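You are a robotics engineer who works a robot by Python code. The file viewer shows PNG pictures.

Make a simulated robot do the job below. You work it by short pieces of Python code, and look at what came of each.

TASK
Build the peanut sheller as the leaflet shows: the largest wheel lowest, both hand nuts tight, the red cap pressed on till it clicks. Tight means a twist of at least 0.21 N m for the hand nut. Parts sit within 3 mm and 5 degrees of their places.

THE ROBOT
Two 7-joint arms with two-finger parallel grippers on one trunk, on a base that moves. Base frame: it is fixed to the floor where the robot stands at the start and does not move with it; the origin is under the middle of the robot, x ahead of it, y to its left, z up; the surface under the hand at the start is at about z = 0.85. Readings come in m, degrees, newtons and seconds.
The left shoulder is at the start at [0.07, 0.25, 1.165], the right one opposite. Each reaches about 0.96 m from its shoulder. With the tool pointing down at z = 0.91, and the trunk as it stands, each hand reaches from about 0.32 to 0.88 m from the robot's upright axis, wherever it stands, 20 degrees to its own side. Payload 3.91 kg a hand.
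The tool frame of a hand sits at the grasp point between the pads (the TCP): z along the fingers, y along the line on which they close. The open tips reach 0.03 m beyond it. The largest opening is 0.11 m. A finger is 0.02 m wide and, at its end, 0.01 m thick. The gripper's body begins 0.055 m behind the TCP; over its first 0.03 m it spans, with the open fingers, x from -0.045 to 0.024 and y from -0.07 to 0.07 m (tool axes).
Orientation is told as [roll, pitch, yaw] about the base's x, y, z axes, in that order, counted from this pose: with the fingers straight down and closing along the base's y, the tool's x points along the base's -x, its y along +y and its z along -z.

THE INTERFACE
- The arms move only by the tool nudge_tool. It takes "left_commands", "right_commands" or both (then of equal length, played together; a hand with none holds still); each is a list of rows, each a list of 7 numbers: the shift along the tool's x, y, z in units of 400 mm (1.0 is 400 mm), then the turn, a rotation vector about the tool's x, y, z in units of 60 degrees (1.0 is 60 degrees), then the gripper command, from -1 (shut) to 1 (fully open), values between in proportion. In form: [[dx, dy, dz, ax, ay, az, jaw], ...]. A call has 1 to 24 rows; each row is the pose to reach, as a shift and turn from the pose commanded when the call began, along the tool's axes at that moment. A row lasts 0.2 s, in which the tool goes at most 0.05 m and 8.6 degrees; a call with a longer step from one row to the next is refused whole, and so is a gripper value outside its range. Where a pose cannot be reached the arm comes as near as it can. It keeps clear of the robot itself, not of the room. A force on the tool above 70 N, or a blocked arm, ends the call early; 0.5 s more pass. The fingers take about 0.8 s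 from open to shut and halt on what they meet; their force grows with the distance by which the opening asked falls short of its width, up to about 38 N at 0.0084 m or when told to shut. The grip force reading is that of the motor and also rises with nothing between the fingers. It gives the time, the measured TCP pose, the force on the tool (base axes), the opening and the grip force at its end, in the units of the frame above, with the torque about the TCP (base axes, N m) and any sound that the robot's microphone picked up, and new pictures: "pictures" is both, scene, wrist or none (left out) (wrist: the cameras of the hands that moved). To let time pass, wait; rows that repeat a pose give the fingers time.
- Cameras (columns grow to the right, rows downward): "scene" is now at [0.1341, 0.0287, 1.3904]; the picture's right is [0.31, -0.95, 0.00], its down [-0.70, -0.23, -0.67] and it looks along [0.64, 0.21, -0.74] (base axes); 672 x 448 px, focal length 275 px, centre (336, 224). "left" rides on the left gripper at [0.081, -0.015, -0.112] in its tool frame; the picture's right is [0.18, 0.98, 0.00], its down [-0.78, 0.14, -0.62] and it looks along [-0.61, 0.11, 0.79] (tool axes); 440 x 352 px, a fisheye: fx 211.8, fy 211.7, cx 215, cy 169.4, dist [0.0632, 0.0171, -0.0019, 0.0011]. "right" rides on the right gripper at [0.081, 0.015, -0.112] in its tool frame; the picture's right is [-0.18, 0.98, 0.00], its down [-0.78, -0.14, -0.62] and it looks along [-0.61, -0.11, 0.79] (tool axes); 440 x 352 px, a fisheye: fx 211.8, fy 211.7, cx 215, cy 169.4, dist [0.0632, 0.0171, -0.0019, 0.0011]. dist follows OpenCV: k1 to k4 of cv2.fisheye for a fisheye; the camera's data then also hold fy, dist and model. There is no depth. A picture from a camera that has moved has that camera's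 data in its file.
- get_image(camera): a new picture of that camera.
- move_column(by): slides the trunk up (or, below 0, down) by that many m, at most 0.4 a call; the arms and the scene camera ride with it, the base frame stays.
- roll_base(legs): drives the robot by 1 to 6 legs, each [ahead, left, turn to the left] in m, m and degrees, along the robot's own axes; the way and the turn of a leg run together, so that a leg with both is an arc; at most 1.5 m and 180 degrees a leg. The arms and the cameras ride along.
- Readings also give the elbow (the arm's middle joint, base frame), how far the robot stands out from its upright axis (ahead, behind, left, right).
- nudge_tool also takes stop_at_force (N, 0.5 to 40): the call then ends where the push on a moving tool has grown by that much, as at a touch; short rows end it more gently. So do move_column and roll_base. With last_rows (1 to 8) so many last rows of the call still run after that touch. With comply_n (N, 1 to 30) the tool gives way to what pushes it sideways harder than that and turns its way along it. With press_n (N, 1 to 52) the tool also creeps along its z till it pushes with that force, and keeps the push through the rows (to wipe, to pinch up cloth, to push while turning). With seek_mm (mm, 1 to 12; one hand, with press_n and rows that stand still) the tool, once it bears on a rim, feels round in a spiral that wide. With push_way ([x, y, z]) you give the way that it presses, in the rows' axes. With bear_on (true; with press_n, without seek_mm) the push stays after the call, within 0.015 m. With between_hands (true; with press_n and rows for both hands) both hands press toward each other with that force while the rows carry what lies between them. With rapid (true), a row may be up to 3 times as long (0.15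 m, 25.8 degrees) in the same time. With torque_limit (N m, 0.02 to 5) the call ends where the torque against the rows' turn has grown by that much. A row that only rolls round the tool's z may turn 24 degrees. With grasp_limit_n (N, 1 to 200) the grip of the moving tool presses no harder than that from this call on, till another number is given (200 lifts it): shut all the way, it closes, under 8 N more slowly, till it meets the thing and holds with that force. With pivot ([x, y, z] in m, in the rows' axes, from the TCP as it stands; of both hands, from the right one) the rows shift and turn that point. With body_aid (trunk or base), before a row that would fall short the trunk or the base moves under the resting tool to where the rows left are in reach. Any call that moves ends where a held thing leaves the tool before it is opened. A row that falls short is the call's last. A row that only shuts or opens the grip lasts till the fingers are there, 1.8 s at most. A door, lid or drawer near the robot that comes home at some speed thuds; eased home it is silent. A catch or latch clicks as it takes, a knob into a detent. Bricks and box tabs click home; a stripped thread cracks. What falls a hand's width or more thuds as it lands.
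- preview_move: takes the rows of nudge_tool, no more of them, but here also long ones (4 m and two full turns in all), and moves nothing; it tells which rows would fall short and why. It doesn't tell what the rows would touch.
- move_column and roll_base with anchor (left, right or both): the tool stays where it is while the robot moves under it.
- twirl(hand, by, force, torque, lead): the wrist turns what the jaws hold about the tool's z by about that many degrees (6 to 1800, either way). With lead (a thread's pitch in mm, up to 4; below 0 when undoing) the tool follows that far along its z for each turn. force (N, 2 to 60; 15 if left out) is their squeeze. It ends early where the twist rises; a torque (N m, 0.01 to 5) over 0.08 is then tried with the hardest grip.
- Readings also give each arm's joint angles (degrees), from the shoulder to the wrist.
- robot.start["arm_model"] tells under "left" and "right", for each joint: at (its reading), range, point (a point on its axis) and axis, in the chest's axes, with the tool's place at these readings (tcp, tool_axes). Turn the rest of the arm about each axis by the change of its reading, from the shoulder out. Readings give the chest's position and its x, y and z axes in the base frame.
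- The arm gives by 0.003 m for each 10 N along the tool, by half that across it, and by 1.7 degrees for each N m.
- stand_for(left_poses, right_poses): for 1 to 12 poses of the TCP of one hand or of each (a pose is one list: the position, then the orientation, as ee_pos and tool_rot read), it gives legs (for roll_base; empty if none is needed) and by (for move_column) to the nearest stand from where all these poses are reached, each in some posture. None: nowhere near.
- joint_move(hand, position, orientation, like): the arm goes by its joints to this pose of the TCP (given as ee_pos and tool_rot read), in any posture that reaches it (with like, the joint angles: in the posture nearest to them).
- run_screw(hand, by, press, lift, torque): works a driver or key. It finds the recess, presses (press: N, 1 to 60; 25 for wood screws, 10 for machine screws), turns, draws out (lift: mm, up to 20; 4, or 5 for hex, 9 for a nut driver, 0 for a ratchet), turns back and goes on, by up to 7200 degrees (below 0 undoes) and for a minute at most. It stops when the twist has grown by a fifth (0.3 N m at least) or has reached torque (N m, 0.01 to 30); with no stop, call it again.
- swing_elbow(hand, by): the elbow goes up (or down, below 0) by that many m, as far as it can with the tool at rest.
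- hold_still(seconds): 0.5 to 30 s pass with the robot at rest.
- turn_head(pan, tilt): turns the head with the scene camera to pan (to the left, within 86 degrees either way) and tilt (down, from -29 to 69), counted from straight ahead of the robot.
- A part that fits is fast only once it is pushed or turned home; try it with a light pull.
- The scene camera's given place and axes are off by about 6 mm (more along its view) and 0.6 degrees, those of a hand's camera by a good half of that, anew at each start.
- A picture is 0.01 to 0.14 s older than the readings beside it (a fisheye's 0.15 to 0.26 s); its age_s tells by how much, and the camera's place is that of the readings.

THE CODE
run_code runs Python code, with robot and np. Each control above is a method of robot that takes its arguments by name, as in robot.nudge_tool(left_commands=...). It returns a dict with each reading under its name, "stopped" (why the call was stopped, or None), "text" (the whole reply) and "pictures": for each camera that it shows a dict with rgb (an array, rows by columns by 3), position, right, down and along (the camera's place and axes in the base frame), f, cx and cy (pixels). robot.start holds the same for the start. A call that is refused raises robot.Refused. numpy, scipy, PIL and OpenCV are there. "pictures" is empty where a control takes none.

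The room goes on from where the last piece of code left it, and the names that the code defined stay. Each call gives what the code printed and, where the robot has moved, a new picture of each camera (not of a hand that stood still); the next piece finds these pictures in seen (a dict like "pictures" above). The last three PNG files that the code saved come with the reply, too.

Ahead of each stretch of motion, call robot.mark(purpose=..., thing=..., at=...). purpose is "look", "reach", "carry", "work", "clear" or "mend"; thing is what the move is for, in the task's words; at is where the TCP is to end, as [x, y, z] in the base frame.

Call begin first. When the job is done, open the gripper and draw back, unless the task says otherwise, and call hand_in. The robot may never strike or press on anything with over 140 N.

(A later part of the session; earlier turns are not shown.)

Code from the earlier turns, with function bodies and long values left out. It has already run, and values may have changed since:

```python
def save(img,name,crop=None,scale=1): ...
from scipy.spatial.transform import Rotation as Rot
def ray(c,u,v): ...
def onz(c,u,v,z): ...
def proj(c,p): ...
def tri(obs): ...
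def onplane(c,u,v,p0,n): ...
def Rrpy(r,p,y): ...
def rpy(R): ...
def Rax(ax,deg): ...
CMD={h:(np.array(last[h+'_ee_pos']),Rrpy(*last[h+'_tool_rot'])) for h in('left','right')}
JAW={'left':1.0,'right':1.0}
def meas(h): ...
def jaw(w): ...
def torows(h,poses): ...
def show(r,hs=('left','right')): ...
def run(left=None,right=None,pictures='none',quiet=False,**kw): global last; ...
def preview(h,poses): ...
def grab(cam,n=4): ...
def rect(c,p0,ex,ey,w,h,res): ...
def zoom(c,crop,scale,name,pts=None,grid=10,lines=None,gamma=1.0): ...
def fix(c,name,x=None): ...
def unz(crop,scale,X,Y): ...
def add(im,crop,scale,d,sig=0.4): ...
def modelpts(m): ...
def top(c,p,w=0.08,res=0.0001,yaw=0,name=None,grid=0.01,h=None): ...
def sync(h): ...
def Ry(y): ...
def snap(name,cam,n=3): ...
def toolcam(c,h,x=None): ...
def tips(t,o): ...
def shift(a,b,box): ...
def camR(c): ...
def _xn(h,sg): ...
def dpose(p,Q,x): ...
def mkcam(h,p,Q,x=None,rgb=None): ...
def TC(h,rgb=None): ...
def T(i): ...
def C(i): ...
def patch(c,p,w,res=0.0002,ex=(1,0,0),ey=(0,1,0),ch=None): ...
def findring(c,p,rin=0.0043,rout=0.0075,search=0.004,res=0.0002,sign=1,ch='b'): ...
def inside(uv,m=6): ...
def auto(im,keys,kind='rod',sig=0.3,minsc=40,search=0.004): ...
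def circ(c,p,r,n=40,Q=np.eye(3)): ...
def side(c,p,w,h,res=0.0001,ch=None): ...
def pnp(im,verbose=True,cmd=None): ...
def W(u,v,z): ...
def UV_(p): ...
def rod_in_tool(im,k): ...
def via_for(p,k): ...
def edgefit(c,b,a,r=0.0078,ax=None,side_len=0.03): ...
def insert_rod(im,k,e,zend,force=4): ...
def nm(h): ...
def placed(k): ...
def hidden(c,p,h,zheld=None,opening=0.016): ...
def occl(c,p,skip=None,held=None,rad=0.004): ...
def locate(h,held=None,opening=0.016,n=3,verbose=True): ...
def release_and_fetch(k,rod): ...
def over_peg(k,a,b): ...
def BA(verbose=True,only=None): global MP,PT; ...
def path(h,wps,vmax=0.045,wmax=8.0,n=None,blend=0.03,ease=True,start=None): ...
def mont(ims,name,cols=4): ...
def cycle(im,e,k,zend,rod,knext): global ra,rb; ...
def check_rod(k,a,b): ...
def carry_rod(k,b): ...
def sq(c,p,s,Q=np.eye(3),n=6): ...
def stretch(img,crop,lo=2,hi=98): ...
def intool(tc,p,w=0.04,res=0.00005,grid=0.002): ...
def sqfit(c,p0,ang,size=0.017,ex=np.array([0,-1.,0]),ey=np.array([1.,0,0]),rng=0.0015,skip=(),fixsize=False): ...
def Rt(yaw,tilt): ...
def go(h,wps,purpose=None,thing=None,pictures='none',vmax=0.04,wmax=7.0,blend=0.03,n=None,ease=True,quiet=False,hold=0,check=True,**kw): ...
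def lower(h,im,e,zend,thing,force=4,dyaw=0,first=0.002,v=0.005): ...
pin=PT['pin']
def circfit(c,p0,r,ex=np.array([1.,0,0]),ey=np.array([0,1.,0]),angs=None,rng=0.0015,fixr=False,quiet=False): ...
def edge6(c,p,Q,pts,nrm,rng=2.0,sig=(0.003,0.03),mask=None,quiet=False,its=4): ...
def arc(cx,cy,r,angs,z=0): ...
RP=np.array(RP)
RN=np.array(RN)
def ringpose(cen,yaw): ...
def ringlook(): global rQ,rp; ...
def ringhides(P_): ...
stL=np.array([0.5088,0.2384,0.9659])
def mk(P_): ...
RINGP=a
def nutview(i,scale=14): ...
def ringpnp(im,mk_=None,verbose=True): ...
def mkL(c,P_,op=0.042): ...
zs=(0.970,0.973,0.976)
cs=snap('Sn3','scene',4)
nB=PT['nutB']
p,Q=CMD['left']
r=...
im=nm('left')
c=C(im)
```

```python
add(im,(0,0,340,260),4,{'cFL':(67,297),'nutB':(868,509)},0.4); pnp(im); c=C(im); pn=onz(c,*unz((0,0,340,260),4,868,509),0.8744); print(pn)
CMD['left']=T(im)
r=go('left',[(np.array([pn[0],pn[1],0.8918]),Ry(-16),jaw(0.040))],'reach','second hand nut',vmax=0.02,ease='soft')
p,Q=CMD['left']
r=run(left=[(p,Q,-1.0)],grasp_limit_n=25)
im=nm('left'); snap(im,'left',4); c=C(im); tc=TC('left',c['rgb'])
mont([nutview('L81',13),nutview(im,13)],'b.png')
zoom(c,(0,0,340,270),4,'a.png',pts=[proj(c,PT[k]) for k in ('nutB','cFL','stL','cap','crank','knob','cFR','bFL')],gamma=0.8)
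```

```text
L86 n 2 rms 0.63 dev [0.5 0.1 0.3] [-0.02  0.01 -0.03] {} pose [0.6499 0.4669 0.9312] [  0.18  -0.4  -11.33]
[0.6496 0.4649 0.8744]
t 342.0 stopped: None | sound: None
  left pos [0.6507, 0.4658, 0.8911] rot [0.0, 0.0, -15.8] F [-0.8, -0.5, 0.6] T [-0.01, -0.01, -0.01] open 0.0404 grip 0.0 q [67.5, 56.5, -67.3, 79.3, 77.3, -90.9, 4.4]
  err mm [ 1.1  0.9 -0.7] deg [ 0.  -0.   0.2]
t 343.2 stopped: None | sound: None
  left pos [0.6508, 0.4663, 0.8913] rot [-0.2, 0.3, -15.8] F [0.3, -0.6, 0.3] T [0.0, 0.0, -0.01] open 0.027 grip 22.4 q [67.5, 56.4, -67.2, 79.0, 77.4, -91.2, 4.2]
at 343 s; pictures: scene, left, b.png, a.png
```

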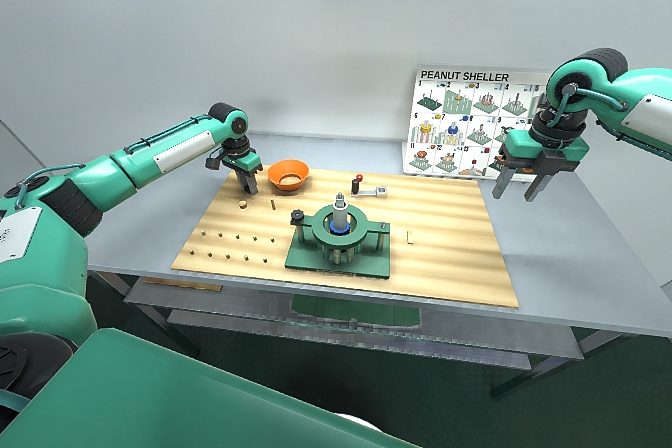

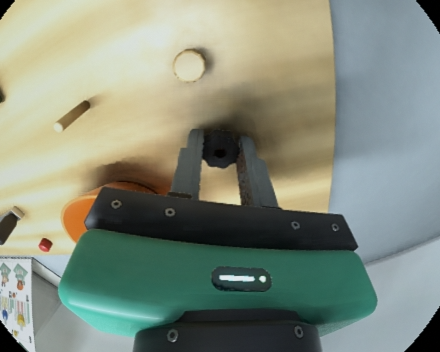

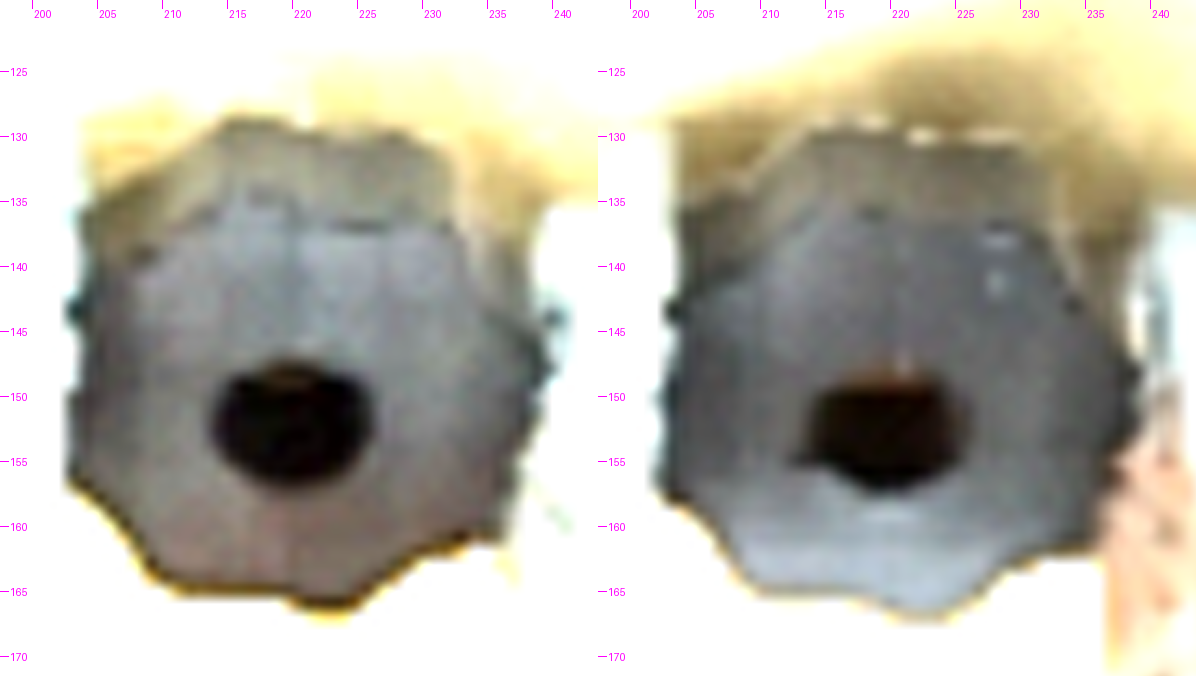

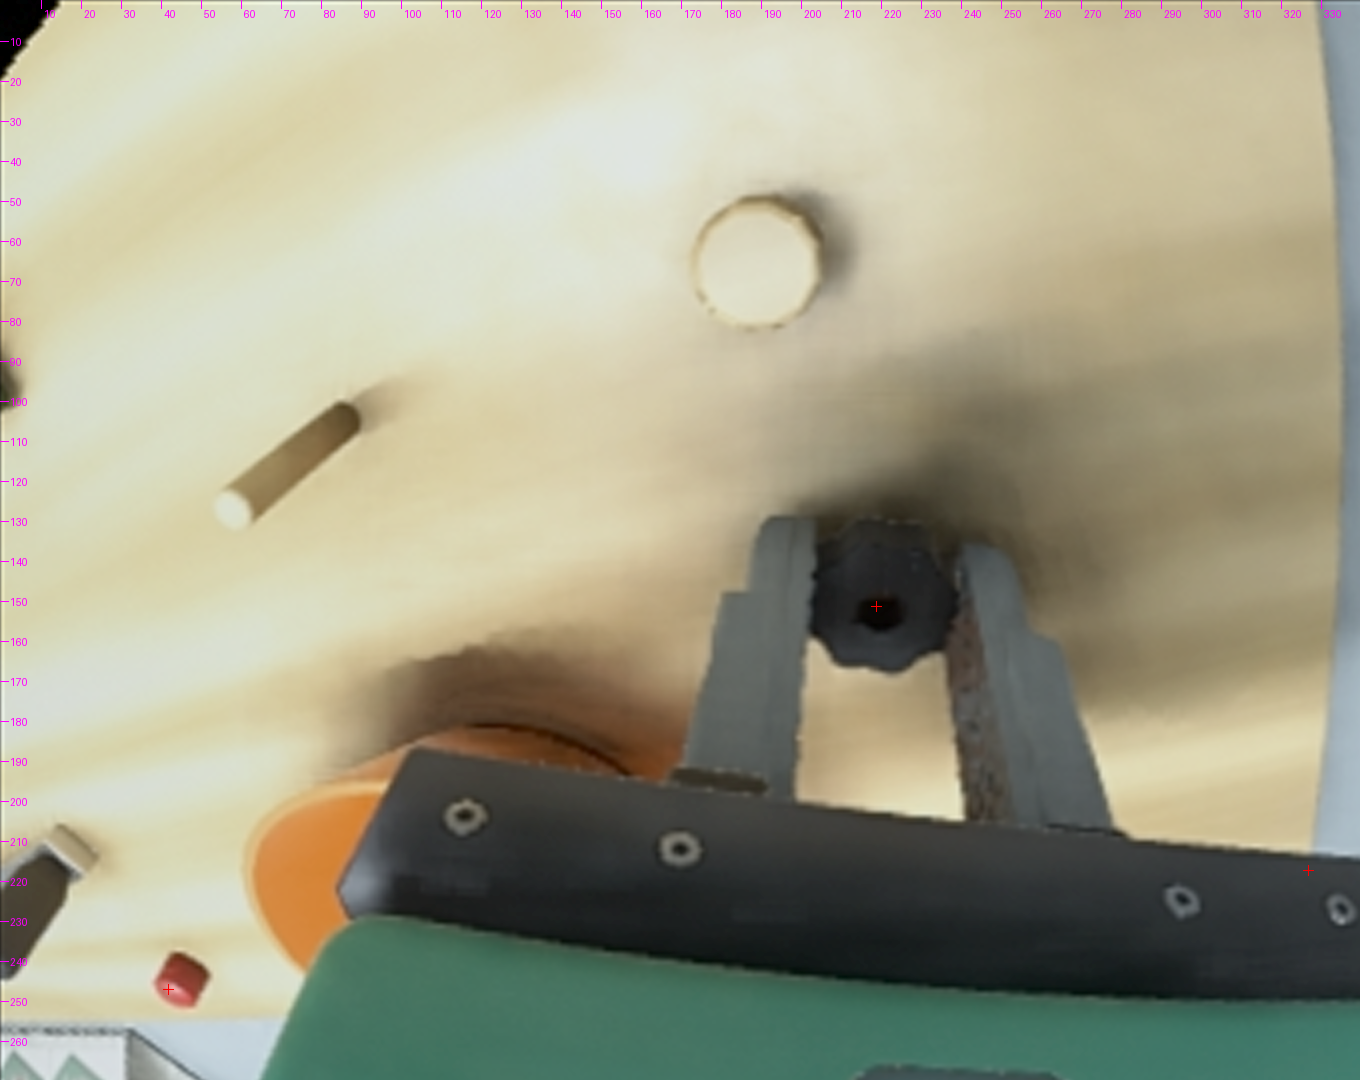

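```python
tc=TC('left'); NUTB=onz(tc,219.6,152.6,0.0168); print(NUTB)
stR=PT['stR'].copy(); p,Q=CMD['left']; Qn=Ry(0)
t=stR-Qn@[NUTB[0],NUTB[1],0]; t[2]=1.006
r=go('left',[(np.array([p[0]-0.002,p[1]-0.004,0.975]),None,None),(np.array([0.625,0.30,1.04]),Ry(-10),None),(np.array([0.605,0.12,1.045]),Ry(-4),None),(np.array([t[0]+0.008,t[1]+0.004,1.028]),Qn,None),(t,Qn,None)],'carry','second hand nut',vmax=0.04,blend=0.035,ease='soft',hold=1)
print(r['left_elbow'])
im=nm('left'); snap(im,'left',4); c=C(im); print(im,T(im))
zoom(c,(160,20,440,250),6,'a.png',pts=[proj(c,PT[k]) for k in ('cNR','cFR','cFL','stL','stR','pin','cNL')],gamma=0.7)
```

```text
[-0.0004 -0.0002  0.0168]
t 347.6 stopped: None | sound: None
  left pos [0.5441, 0.0511, 1.0063] rot [0.0, -0.1, 0.0] F [0.3, -0.4, -0.6] T [-0.02, 0.0, -0.04] open 0.027 grip 22.6 q [86.1, 25.5, -80.0, 103.2, 88.2, -98.9, 77.2]
  err mm [ 1.2 -0.9  0.3] deg [ 0.  -0.1  0. ]
[0.4368, 0.4052, 1.1411]
L88 (array([0.5441, 0.0511, 1.0063]), array([[-1.    ,  0.    ,  0.0017],
       [ 0.    ,  1.    ,  0.    ],
       [-0.0017,  0.    , -1.    ]]))
at 348 s; pictures: scene, left, a.png
```

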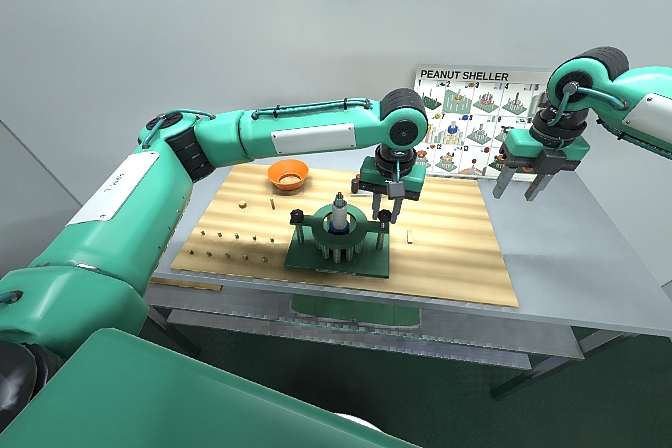

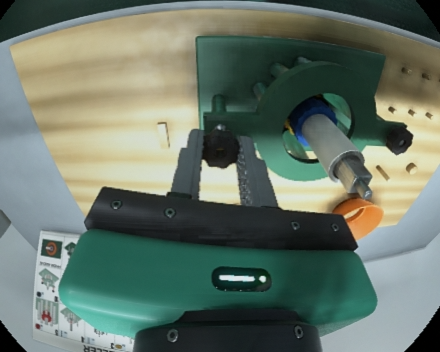

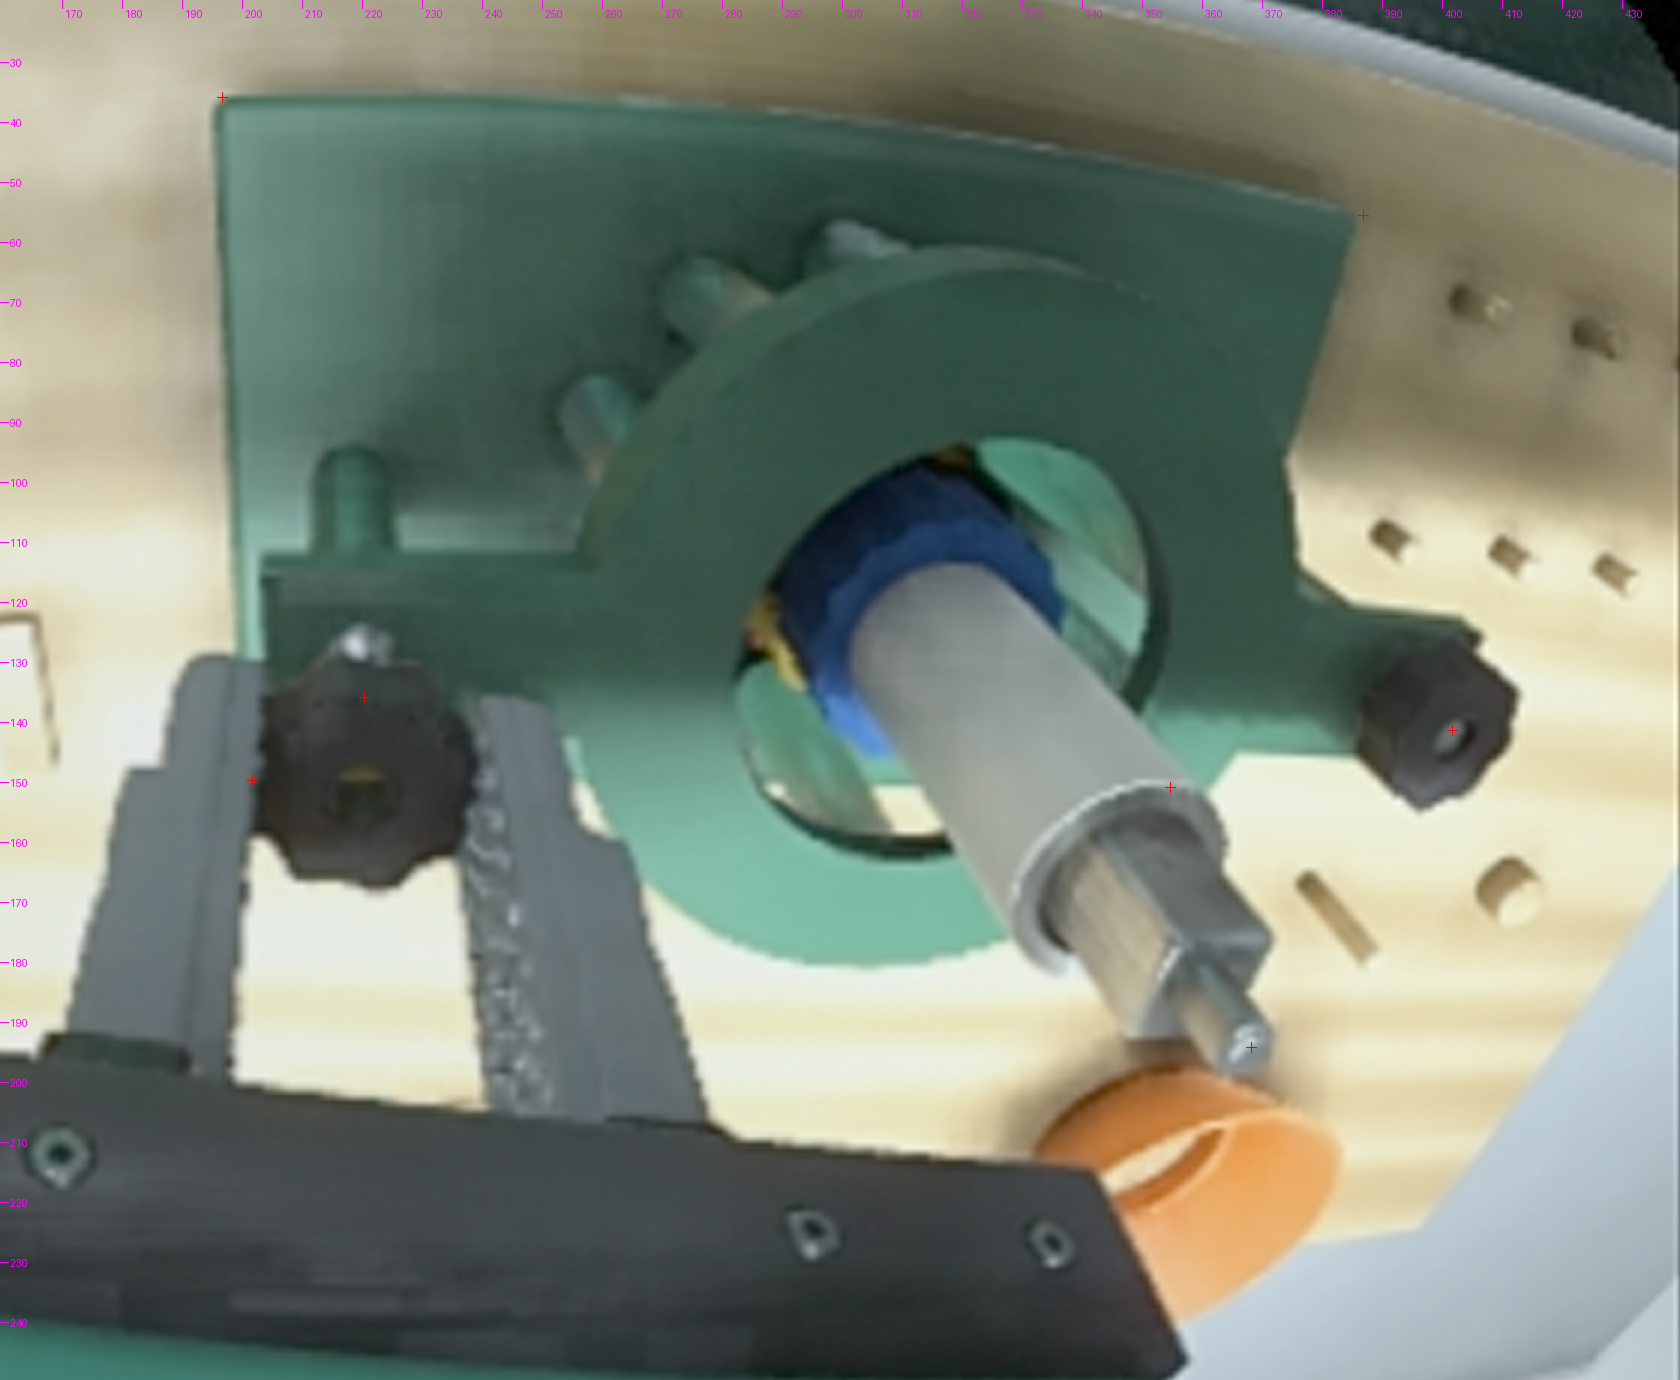

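```python
add(im,(160,20,440,250),6,{'cNR':(215,98),'cNL':(1358,214),'stL':(1450,734),'pin':(1248,1054)},0.5); pnp(im); c=C(im)
p,Q=T(im); nb=p+Q@[NUTB[0],NUTB[1],0.032]; print('nut bottom',nb,'stud',stR,(nb-stR)*1e3)
a=edge6(c,*RINGP,RP,RN,rng=1.5,mask=lambda P_:mkL(c,P_,0.027) or np.linalg.norm(P_[:2]-stL[:2])<0.024,sig=(0.003,0.03)); print(a[0],Rot.from_matrix(a[1]).as_euler('xyz',degrees=True))
zoom(c,(195,85,250,145),15,'a.png',lines=[circ(c,np.array([*stR[:2],0.9515]),0.004),circ(c,np.array([*stR[:2],0.874]),0.007)],gamma=0.7)
```

```text
L88 n 4 rms 0.38 dev [-0.2  0.9 -0.8] [ 0.02  0.07 -0.01] {} pose [0.5439 0.052  1.0055] [ 0.02 -0.03 -0.01]
nut bottom [0.5443 0.0519 0.9735] stud [0.5433 0.0518 0.9659] [1.0265 0.0513 7.5692]
edge fit n 73 rms 0.29 px; shift [ 0.54  2.04 -1.19] [-0.41 -0.35 -0.38]
[0.5272 0.1471 0.95  ] [  0.0792  -0.4951 -79.9554]
at 348 s; pictures: a.png
```

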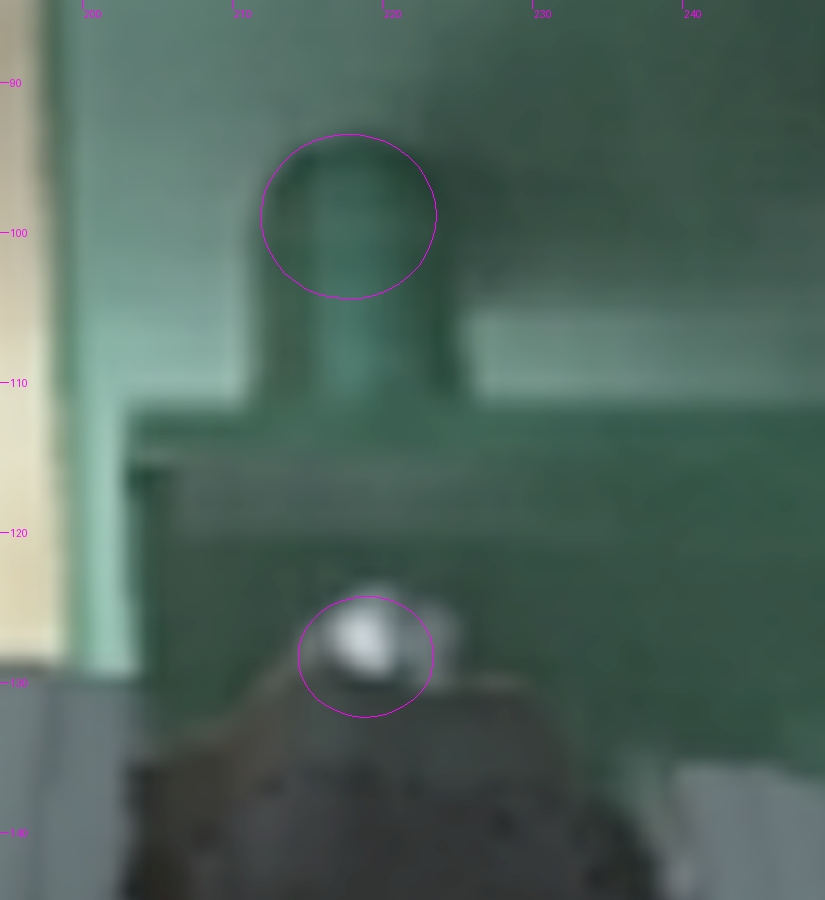

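```python
r=lower('left',im,[0.0007,-0.0002,0],0.985,'second hand nut',force=5,v=0.003)
im0=im; im=nm('left'); snap(im,'left',4); c=C(im); print(im,T(im))
zoom(c,(160,20,440,250),6,'a.png',pts=[proj(c,PT[k]) for k in ('cNR','cFR','cFL','stL','stR','pin','cNL')],gamma=0.7)
mont([nutview(im0,13),nutview(im,13)],'b.png')
```

```text
t 349.9 stopped: stopped in row 9 (left hand): the force on the tool changed by as much as was asked; the commanded pose now lies on the row's line, as far along as the tool got | sound: None
  left pos [0.5425, 0.0518, 0.9902] rot [0.0, -0.1, 0.0] F [1.0, -0.9, -0.5] T [0.0, 0.0, 0.0] open 0.027 grip 22.1 q [85.2, 25.7, -81.3, 103.6, 87.1, -97.3, 77.3]
L89 (array([0.5425, 0.0518, 0.9902]), array([[-1.    ,  0.    ,  0.0017],
       [ 0.    ,  1.    ,  0.    ],
       [-0.0017,  0.    , -1.    ]]))
at 350 s; pictures: scene, left, a.png, b.png
```

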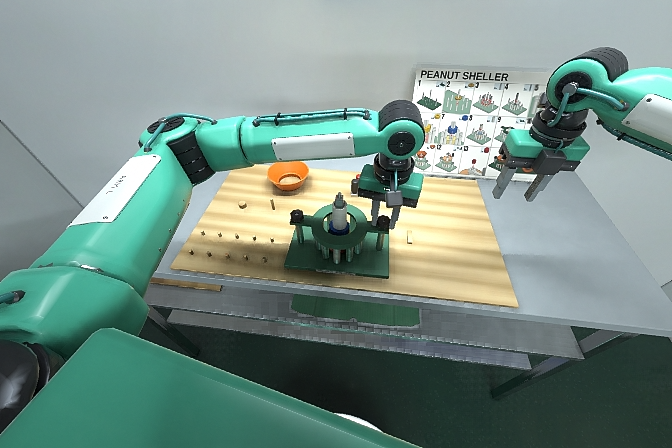

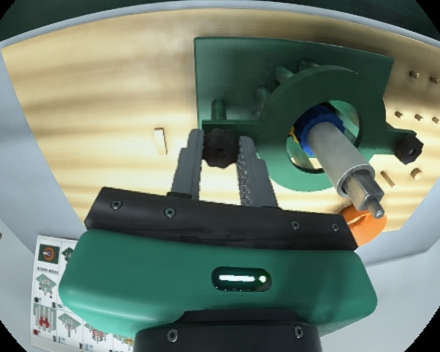

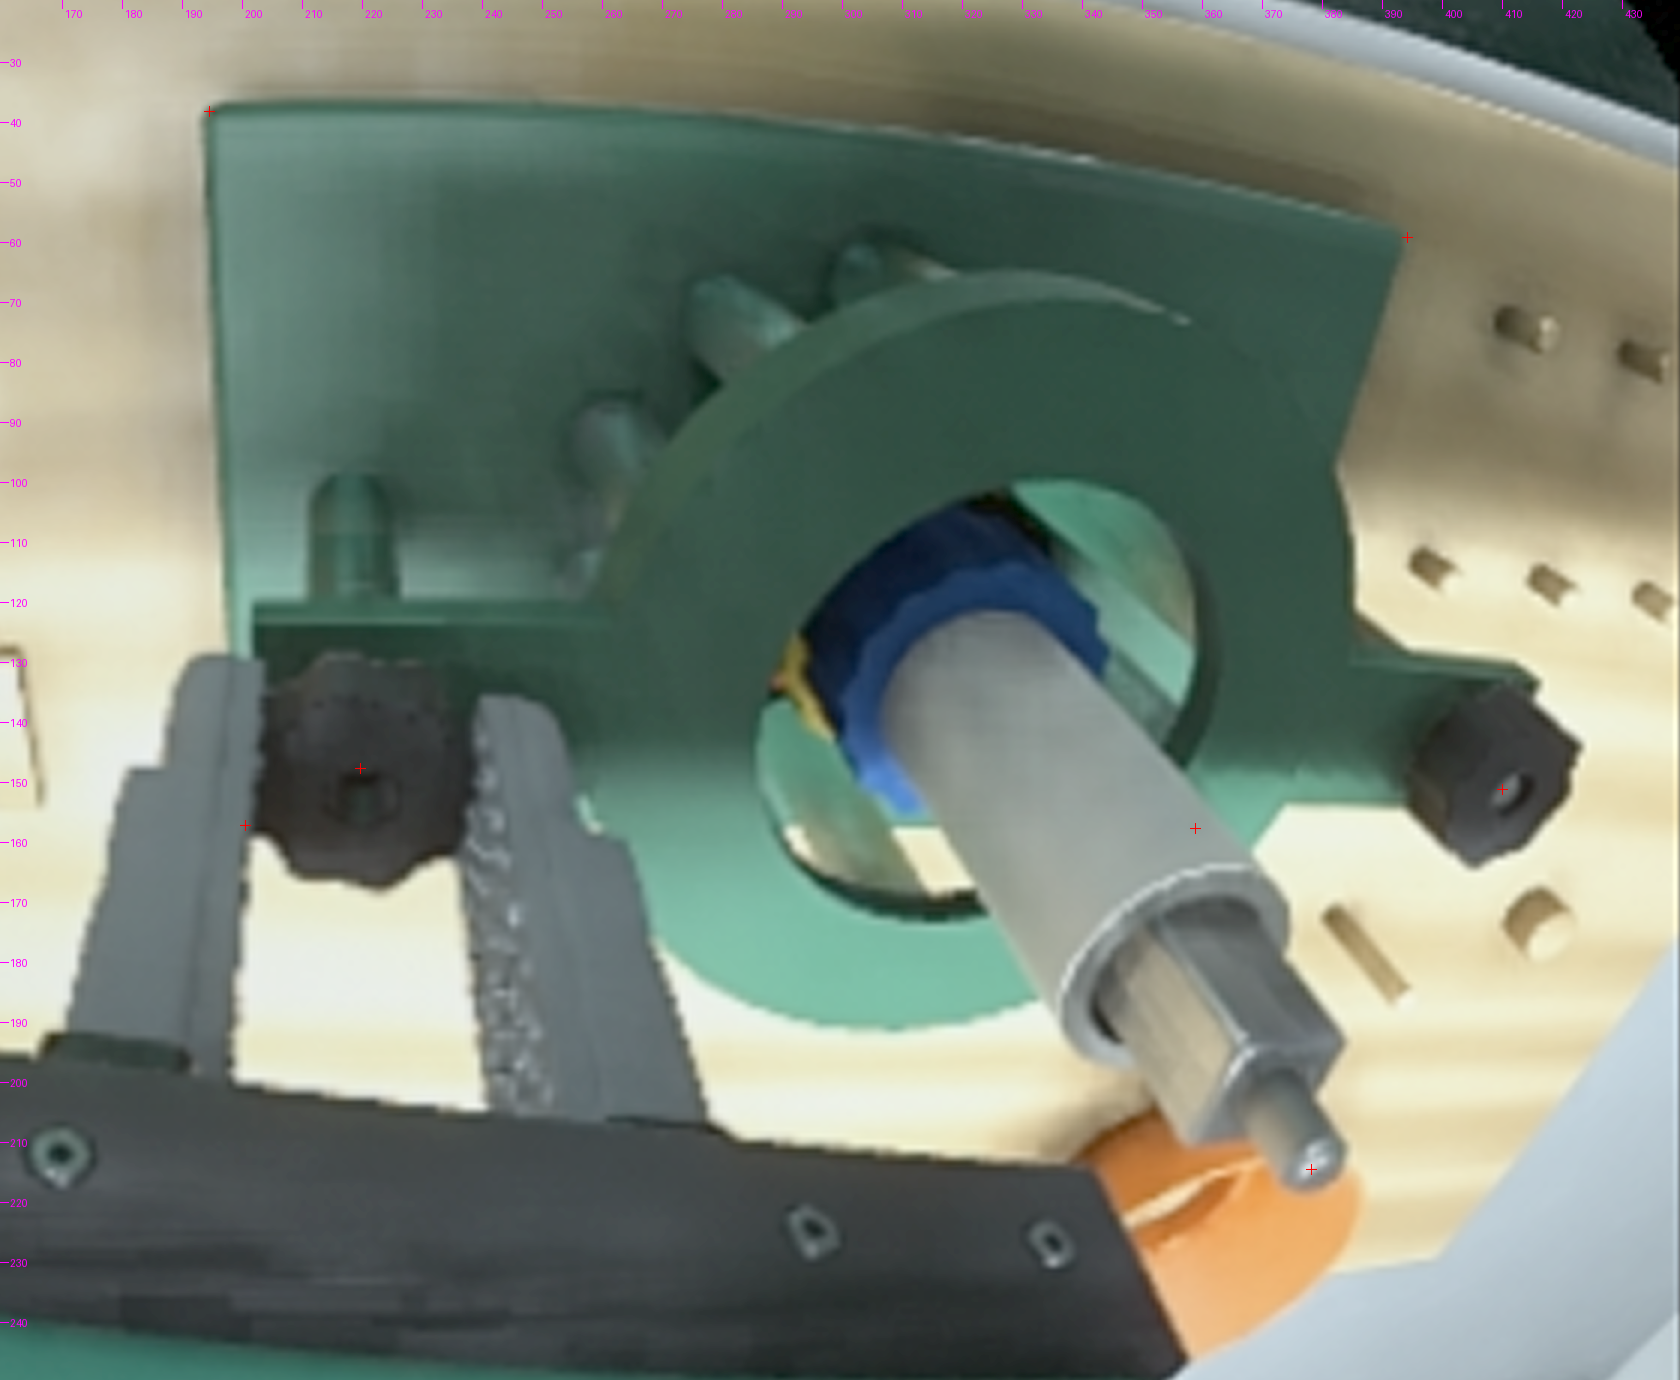

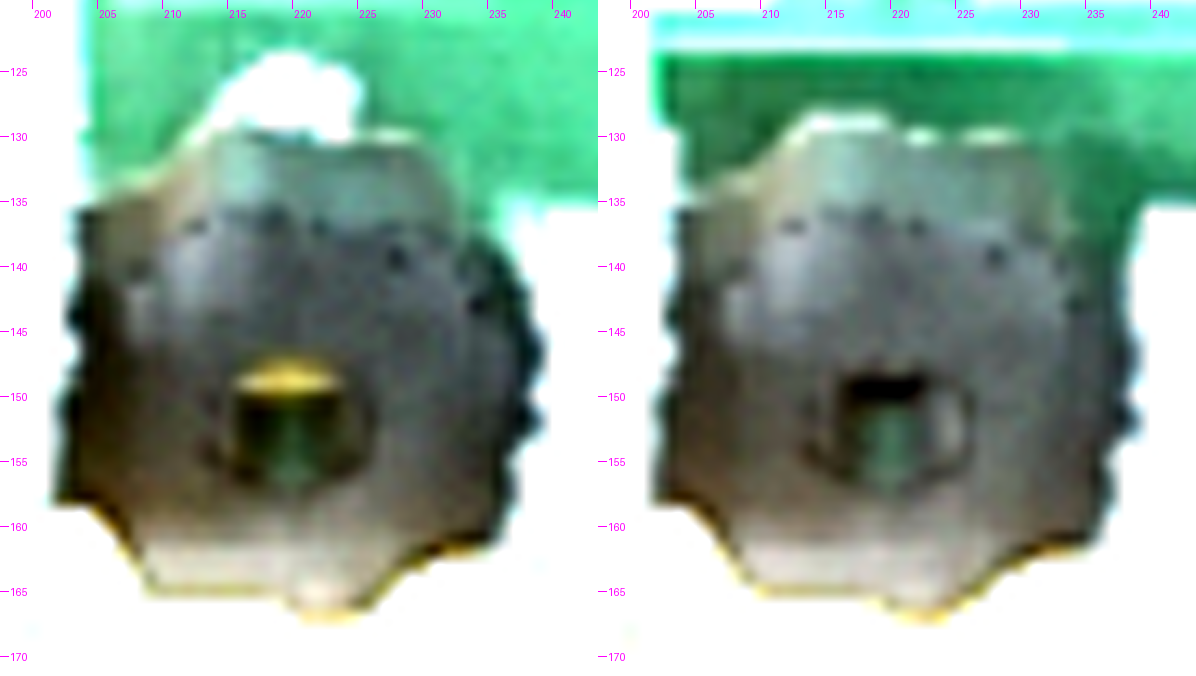

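```python
p,Q=meas('left')
robot.mark(purpose='work',thing='second hand nut',at=[float(p[0]),float(p[1]),float(p[2]-0.005)])
r=robot.twirl(hand='left',by=1800,force=15,torque=0.3,lead=1.25); last=r; print(r['text'])
CMD['left']=meas('left'); JAW['left']=jaw(r['left_opening'])
im=nm('left'); snap(im,'left',4); c=C(im)
zoom(c,(10,10,430,230),4,'a.png',pts=[proj(c,PT[k]) for k in ('stR','cNR','cNL','cFL','cFR','pin','stL','crank','knob','cap')],gamma=0.7)
cs=snap('Sn4','scene',4); mont([nutview(im,13),zoom(cs,(270,175,410,290),7,None,gamma=0.7)],'b.png')
```

```text
t: 407.8
left_ee_pos: [0.544, 0.0518, 0.9878]
left_tool_rot: [-0.4, 0.6, 138.9]
left_contact_force: [-0.1, -0.5, -0.7]
left_mean force: [-0.07, -0.36, 0.04]
left_wrist_torque: [0.0, -0.01, 0.02]
left_opening: 0.0421
left_grasp_force: 0.0
left_joint angles: [76.7, 24.1, -71.5, 103.8, 80.0, -104.9, -144.7]
left_elbow: [0.4348, 0.3934, 1.0835]
right_ee_pos: [0.6283, -0.1833, 1.059]
right_tool_rot: [-0.2, 0.4, -170.1]
right_contact_force: [-0.6, 0.2, -0.5]
right_mean force: [-0.04, -0.15, -0.15]
right_wrist_torque: [-0.02, 0.01, 0.0]
right_opening: 0.05
right_grasp_force: 0.1
right_joint angles: [100.1, 37.1, -91.6, 92.3, -82.1, 93.6, 45.5]
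right_elbow: [0.3961, -0.4746, 1.2227]
trunk travel left (down, up): [-0.599, 0.341]
robot x, y, heading: [-0.0009, -0.0001, 0.3]
stands out: [0.735, 0.29, 0.47, 0.549]
chest position: [0.0049, -0.0005, 1.165]
chest axes: [[1.0, 0.0, -0.0044], [0.0, 1.0, 0.0004], [0.0044, -0.0004, 1.0]]
head pan, tilt: [18.3, 47.5]
fingers rolled: 1120.0
strokes: 7
at 408 s; pictures: scene, left, a.png, b.png
```

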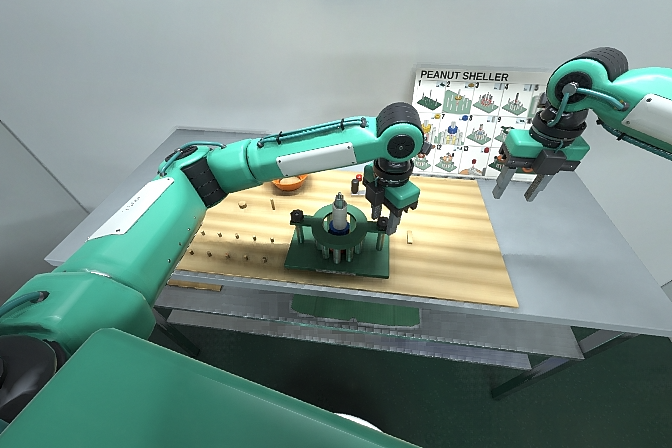

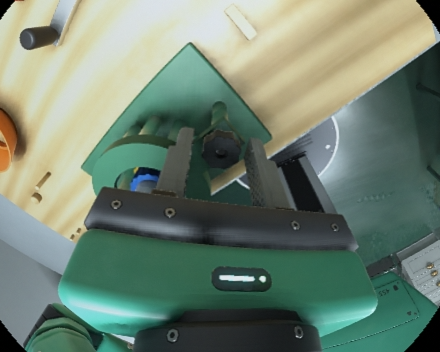

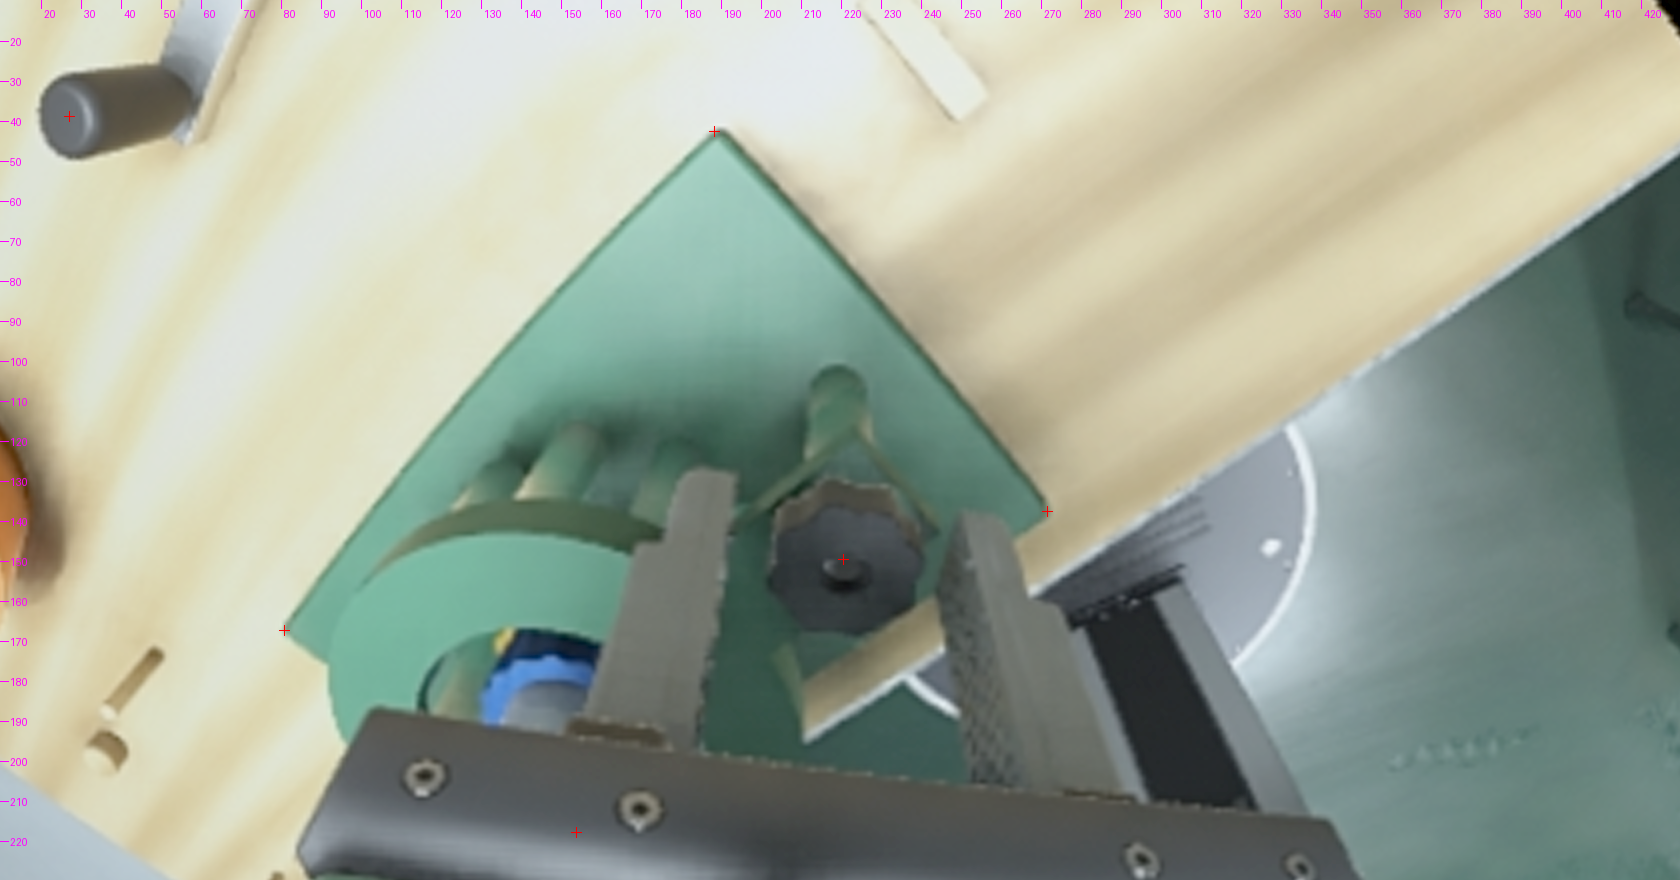

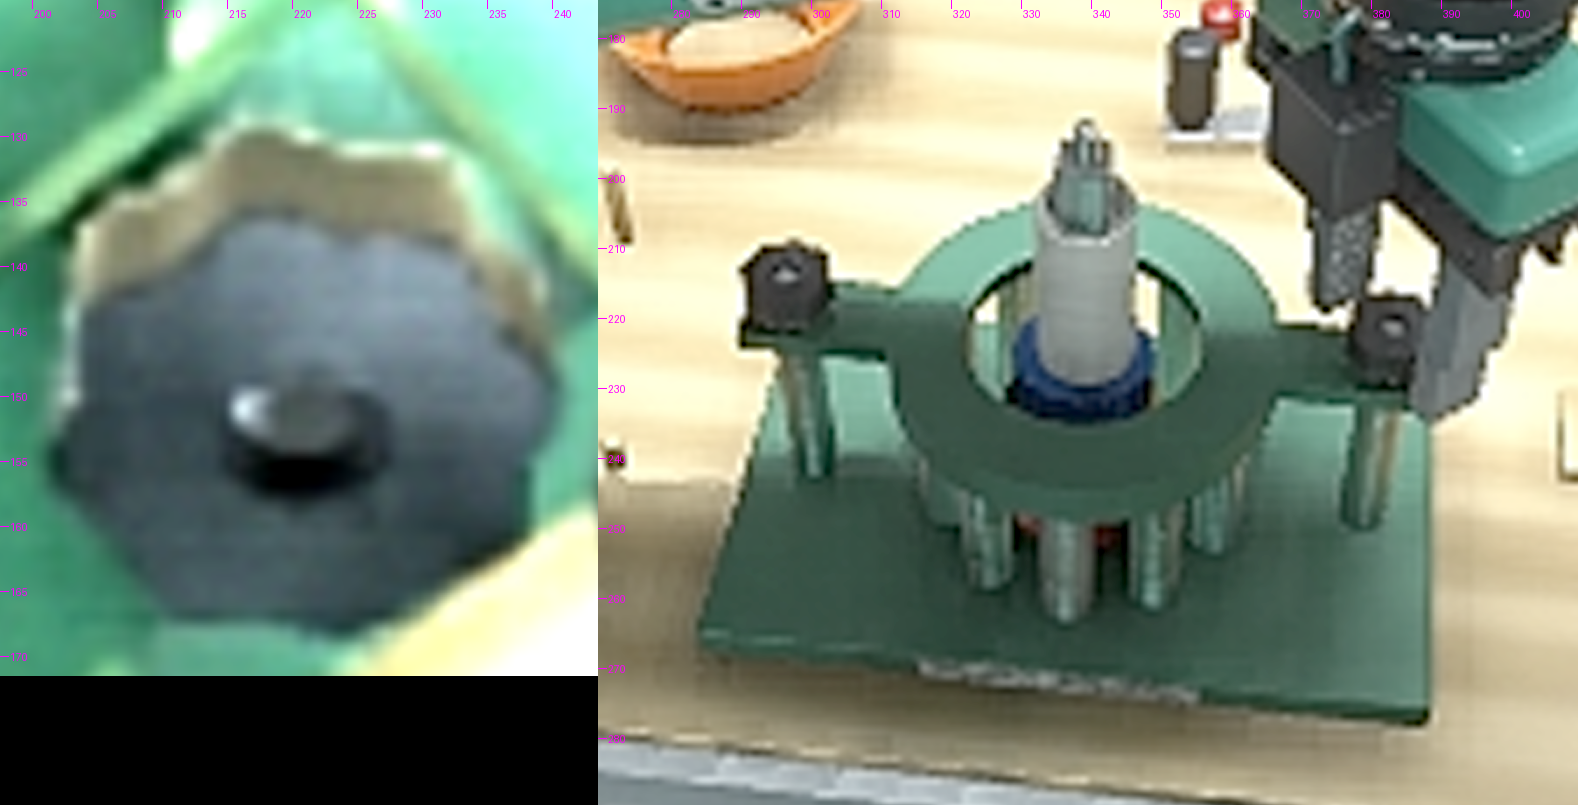

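```python
p,Q=meas('left')
robot.mark(purpose='work',thing='second hand nut',at=[float(p[0]),float(p[1]),float(p[2]-0.002)])
r=robot.twirl(hand='left',by=900,force=15,torque=0.3,lead=1.25); last=r; print(r['text'])
CMD['left']=meas('left'); JAW['left']=jaw(r['left_opening'])
im=nm('left'); snap(im,'left',4); c=C(im)
zoom(c,(10,10,430,230),4,'a.png',pts=[proj(c,PT[k]) for k in ('stR','cNR','cNL','cFL','cFR','pin','stL','crank','knob','cap')],gamma=0.7)
cs=snap('Sn5','scene',4); mont([nutview(im,13),zoom(cs,(270,175,410,290),7,None,gamma=0.7)],'b.png')
```

```text
t: 440.5
left_ee_pos: [0.5446, 0.0515, 0.9852]
left_tool_rot: [0.5, 0.5, -162.5]
left_contact_force: [0.0, 0.3, 0.2]
left_mean force: [-0.2, -0.04, 0.02]
left_wrist_torque: [-0.02, -0.01, -0.01]
left_opening: 0.0426
left_grasp_force: 0.1
left_joint angles: [73.3, 23.2, -67.5, 103.9, 77.4, -108.0, -86.9]
left_elbow: [0.4313, 0.3893, 1.0644]
right_ee_pos: [0.6283, -0.1832, 1.059]
right_tool_rot: [-0.2, 0.4, -170.1]
right_contact_force: [-0.3, -0.2, 0.0]
right_mean force: [0.19, 0.13, 0.01]
right_wrist_torque: [0.02, 0.05, 0.02]
right_opening: 0.05
right_grasp_force: 0.1
right_joint angles: [100.1, 37.1, -91.6, 92.3, -82.1, 93.6, 45.5]
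right_elbow: [0.3961, -0.4746, 1.2227]
trunk travel left (down, up): [-0.599, 0.341]
robot x, y, heading: [-0.0009, -0.0001, 0.3]
stands out: [0.735, 0.29, 0.466, 0.549]
chest position: [0.0049, -0.0005, 1.165]
chest axes: [[1.0, 0.0, -0.0044], [0.0, 1.0, 0.0004], [0.0044, -0.0004, 1.0]]
head pan, tilt: [18.3, 47.5]
fingers rolled: 326.0
strokes: 4
stopped: the twist at the wrist rose to the torque asked for
at 441 s; pictures: scene, left, a.png, b.png
```

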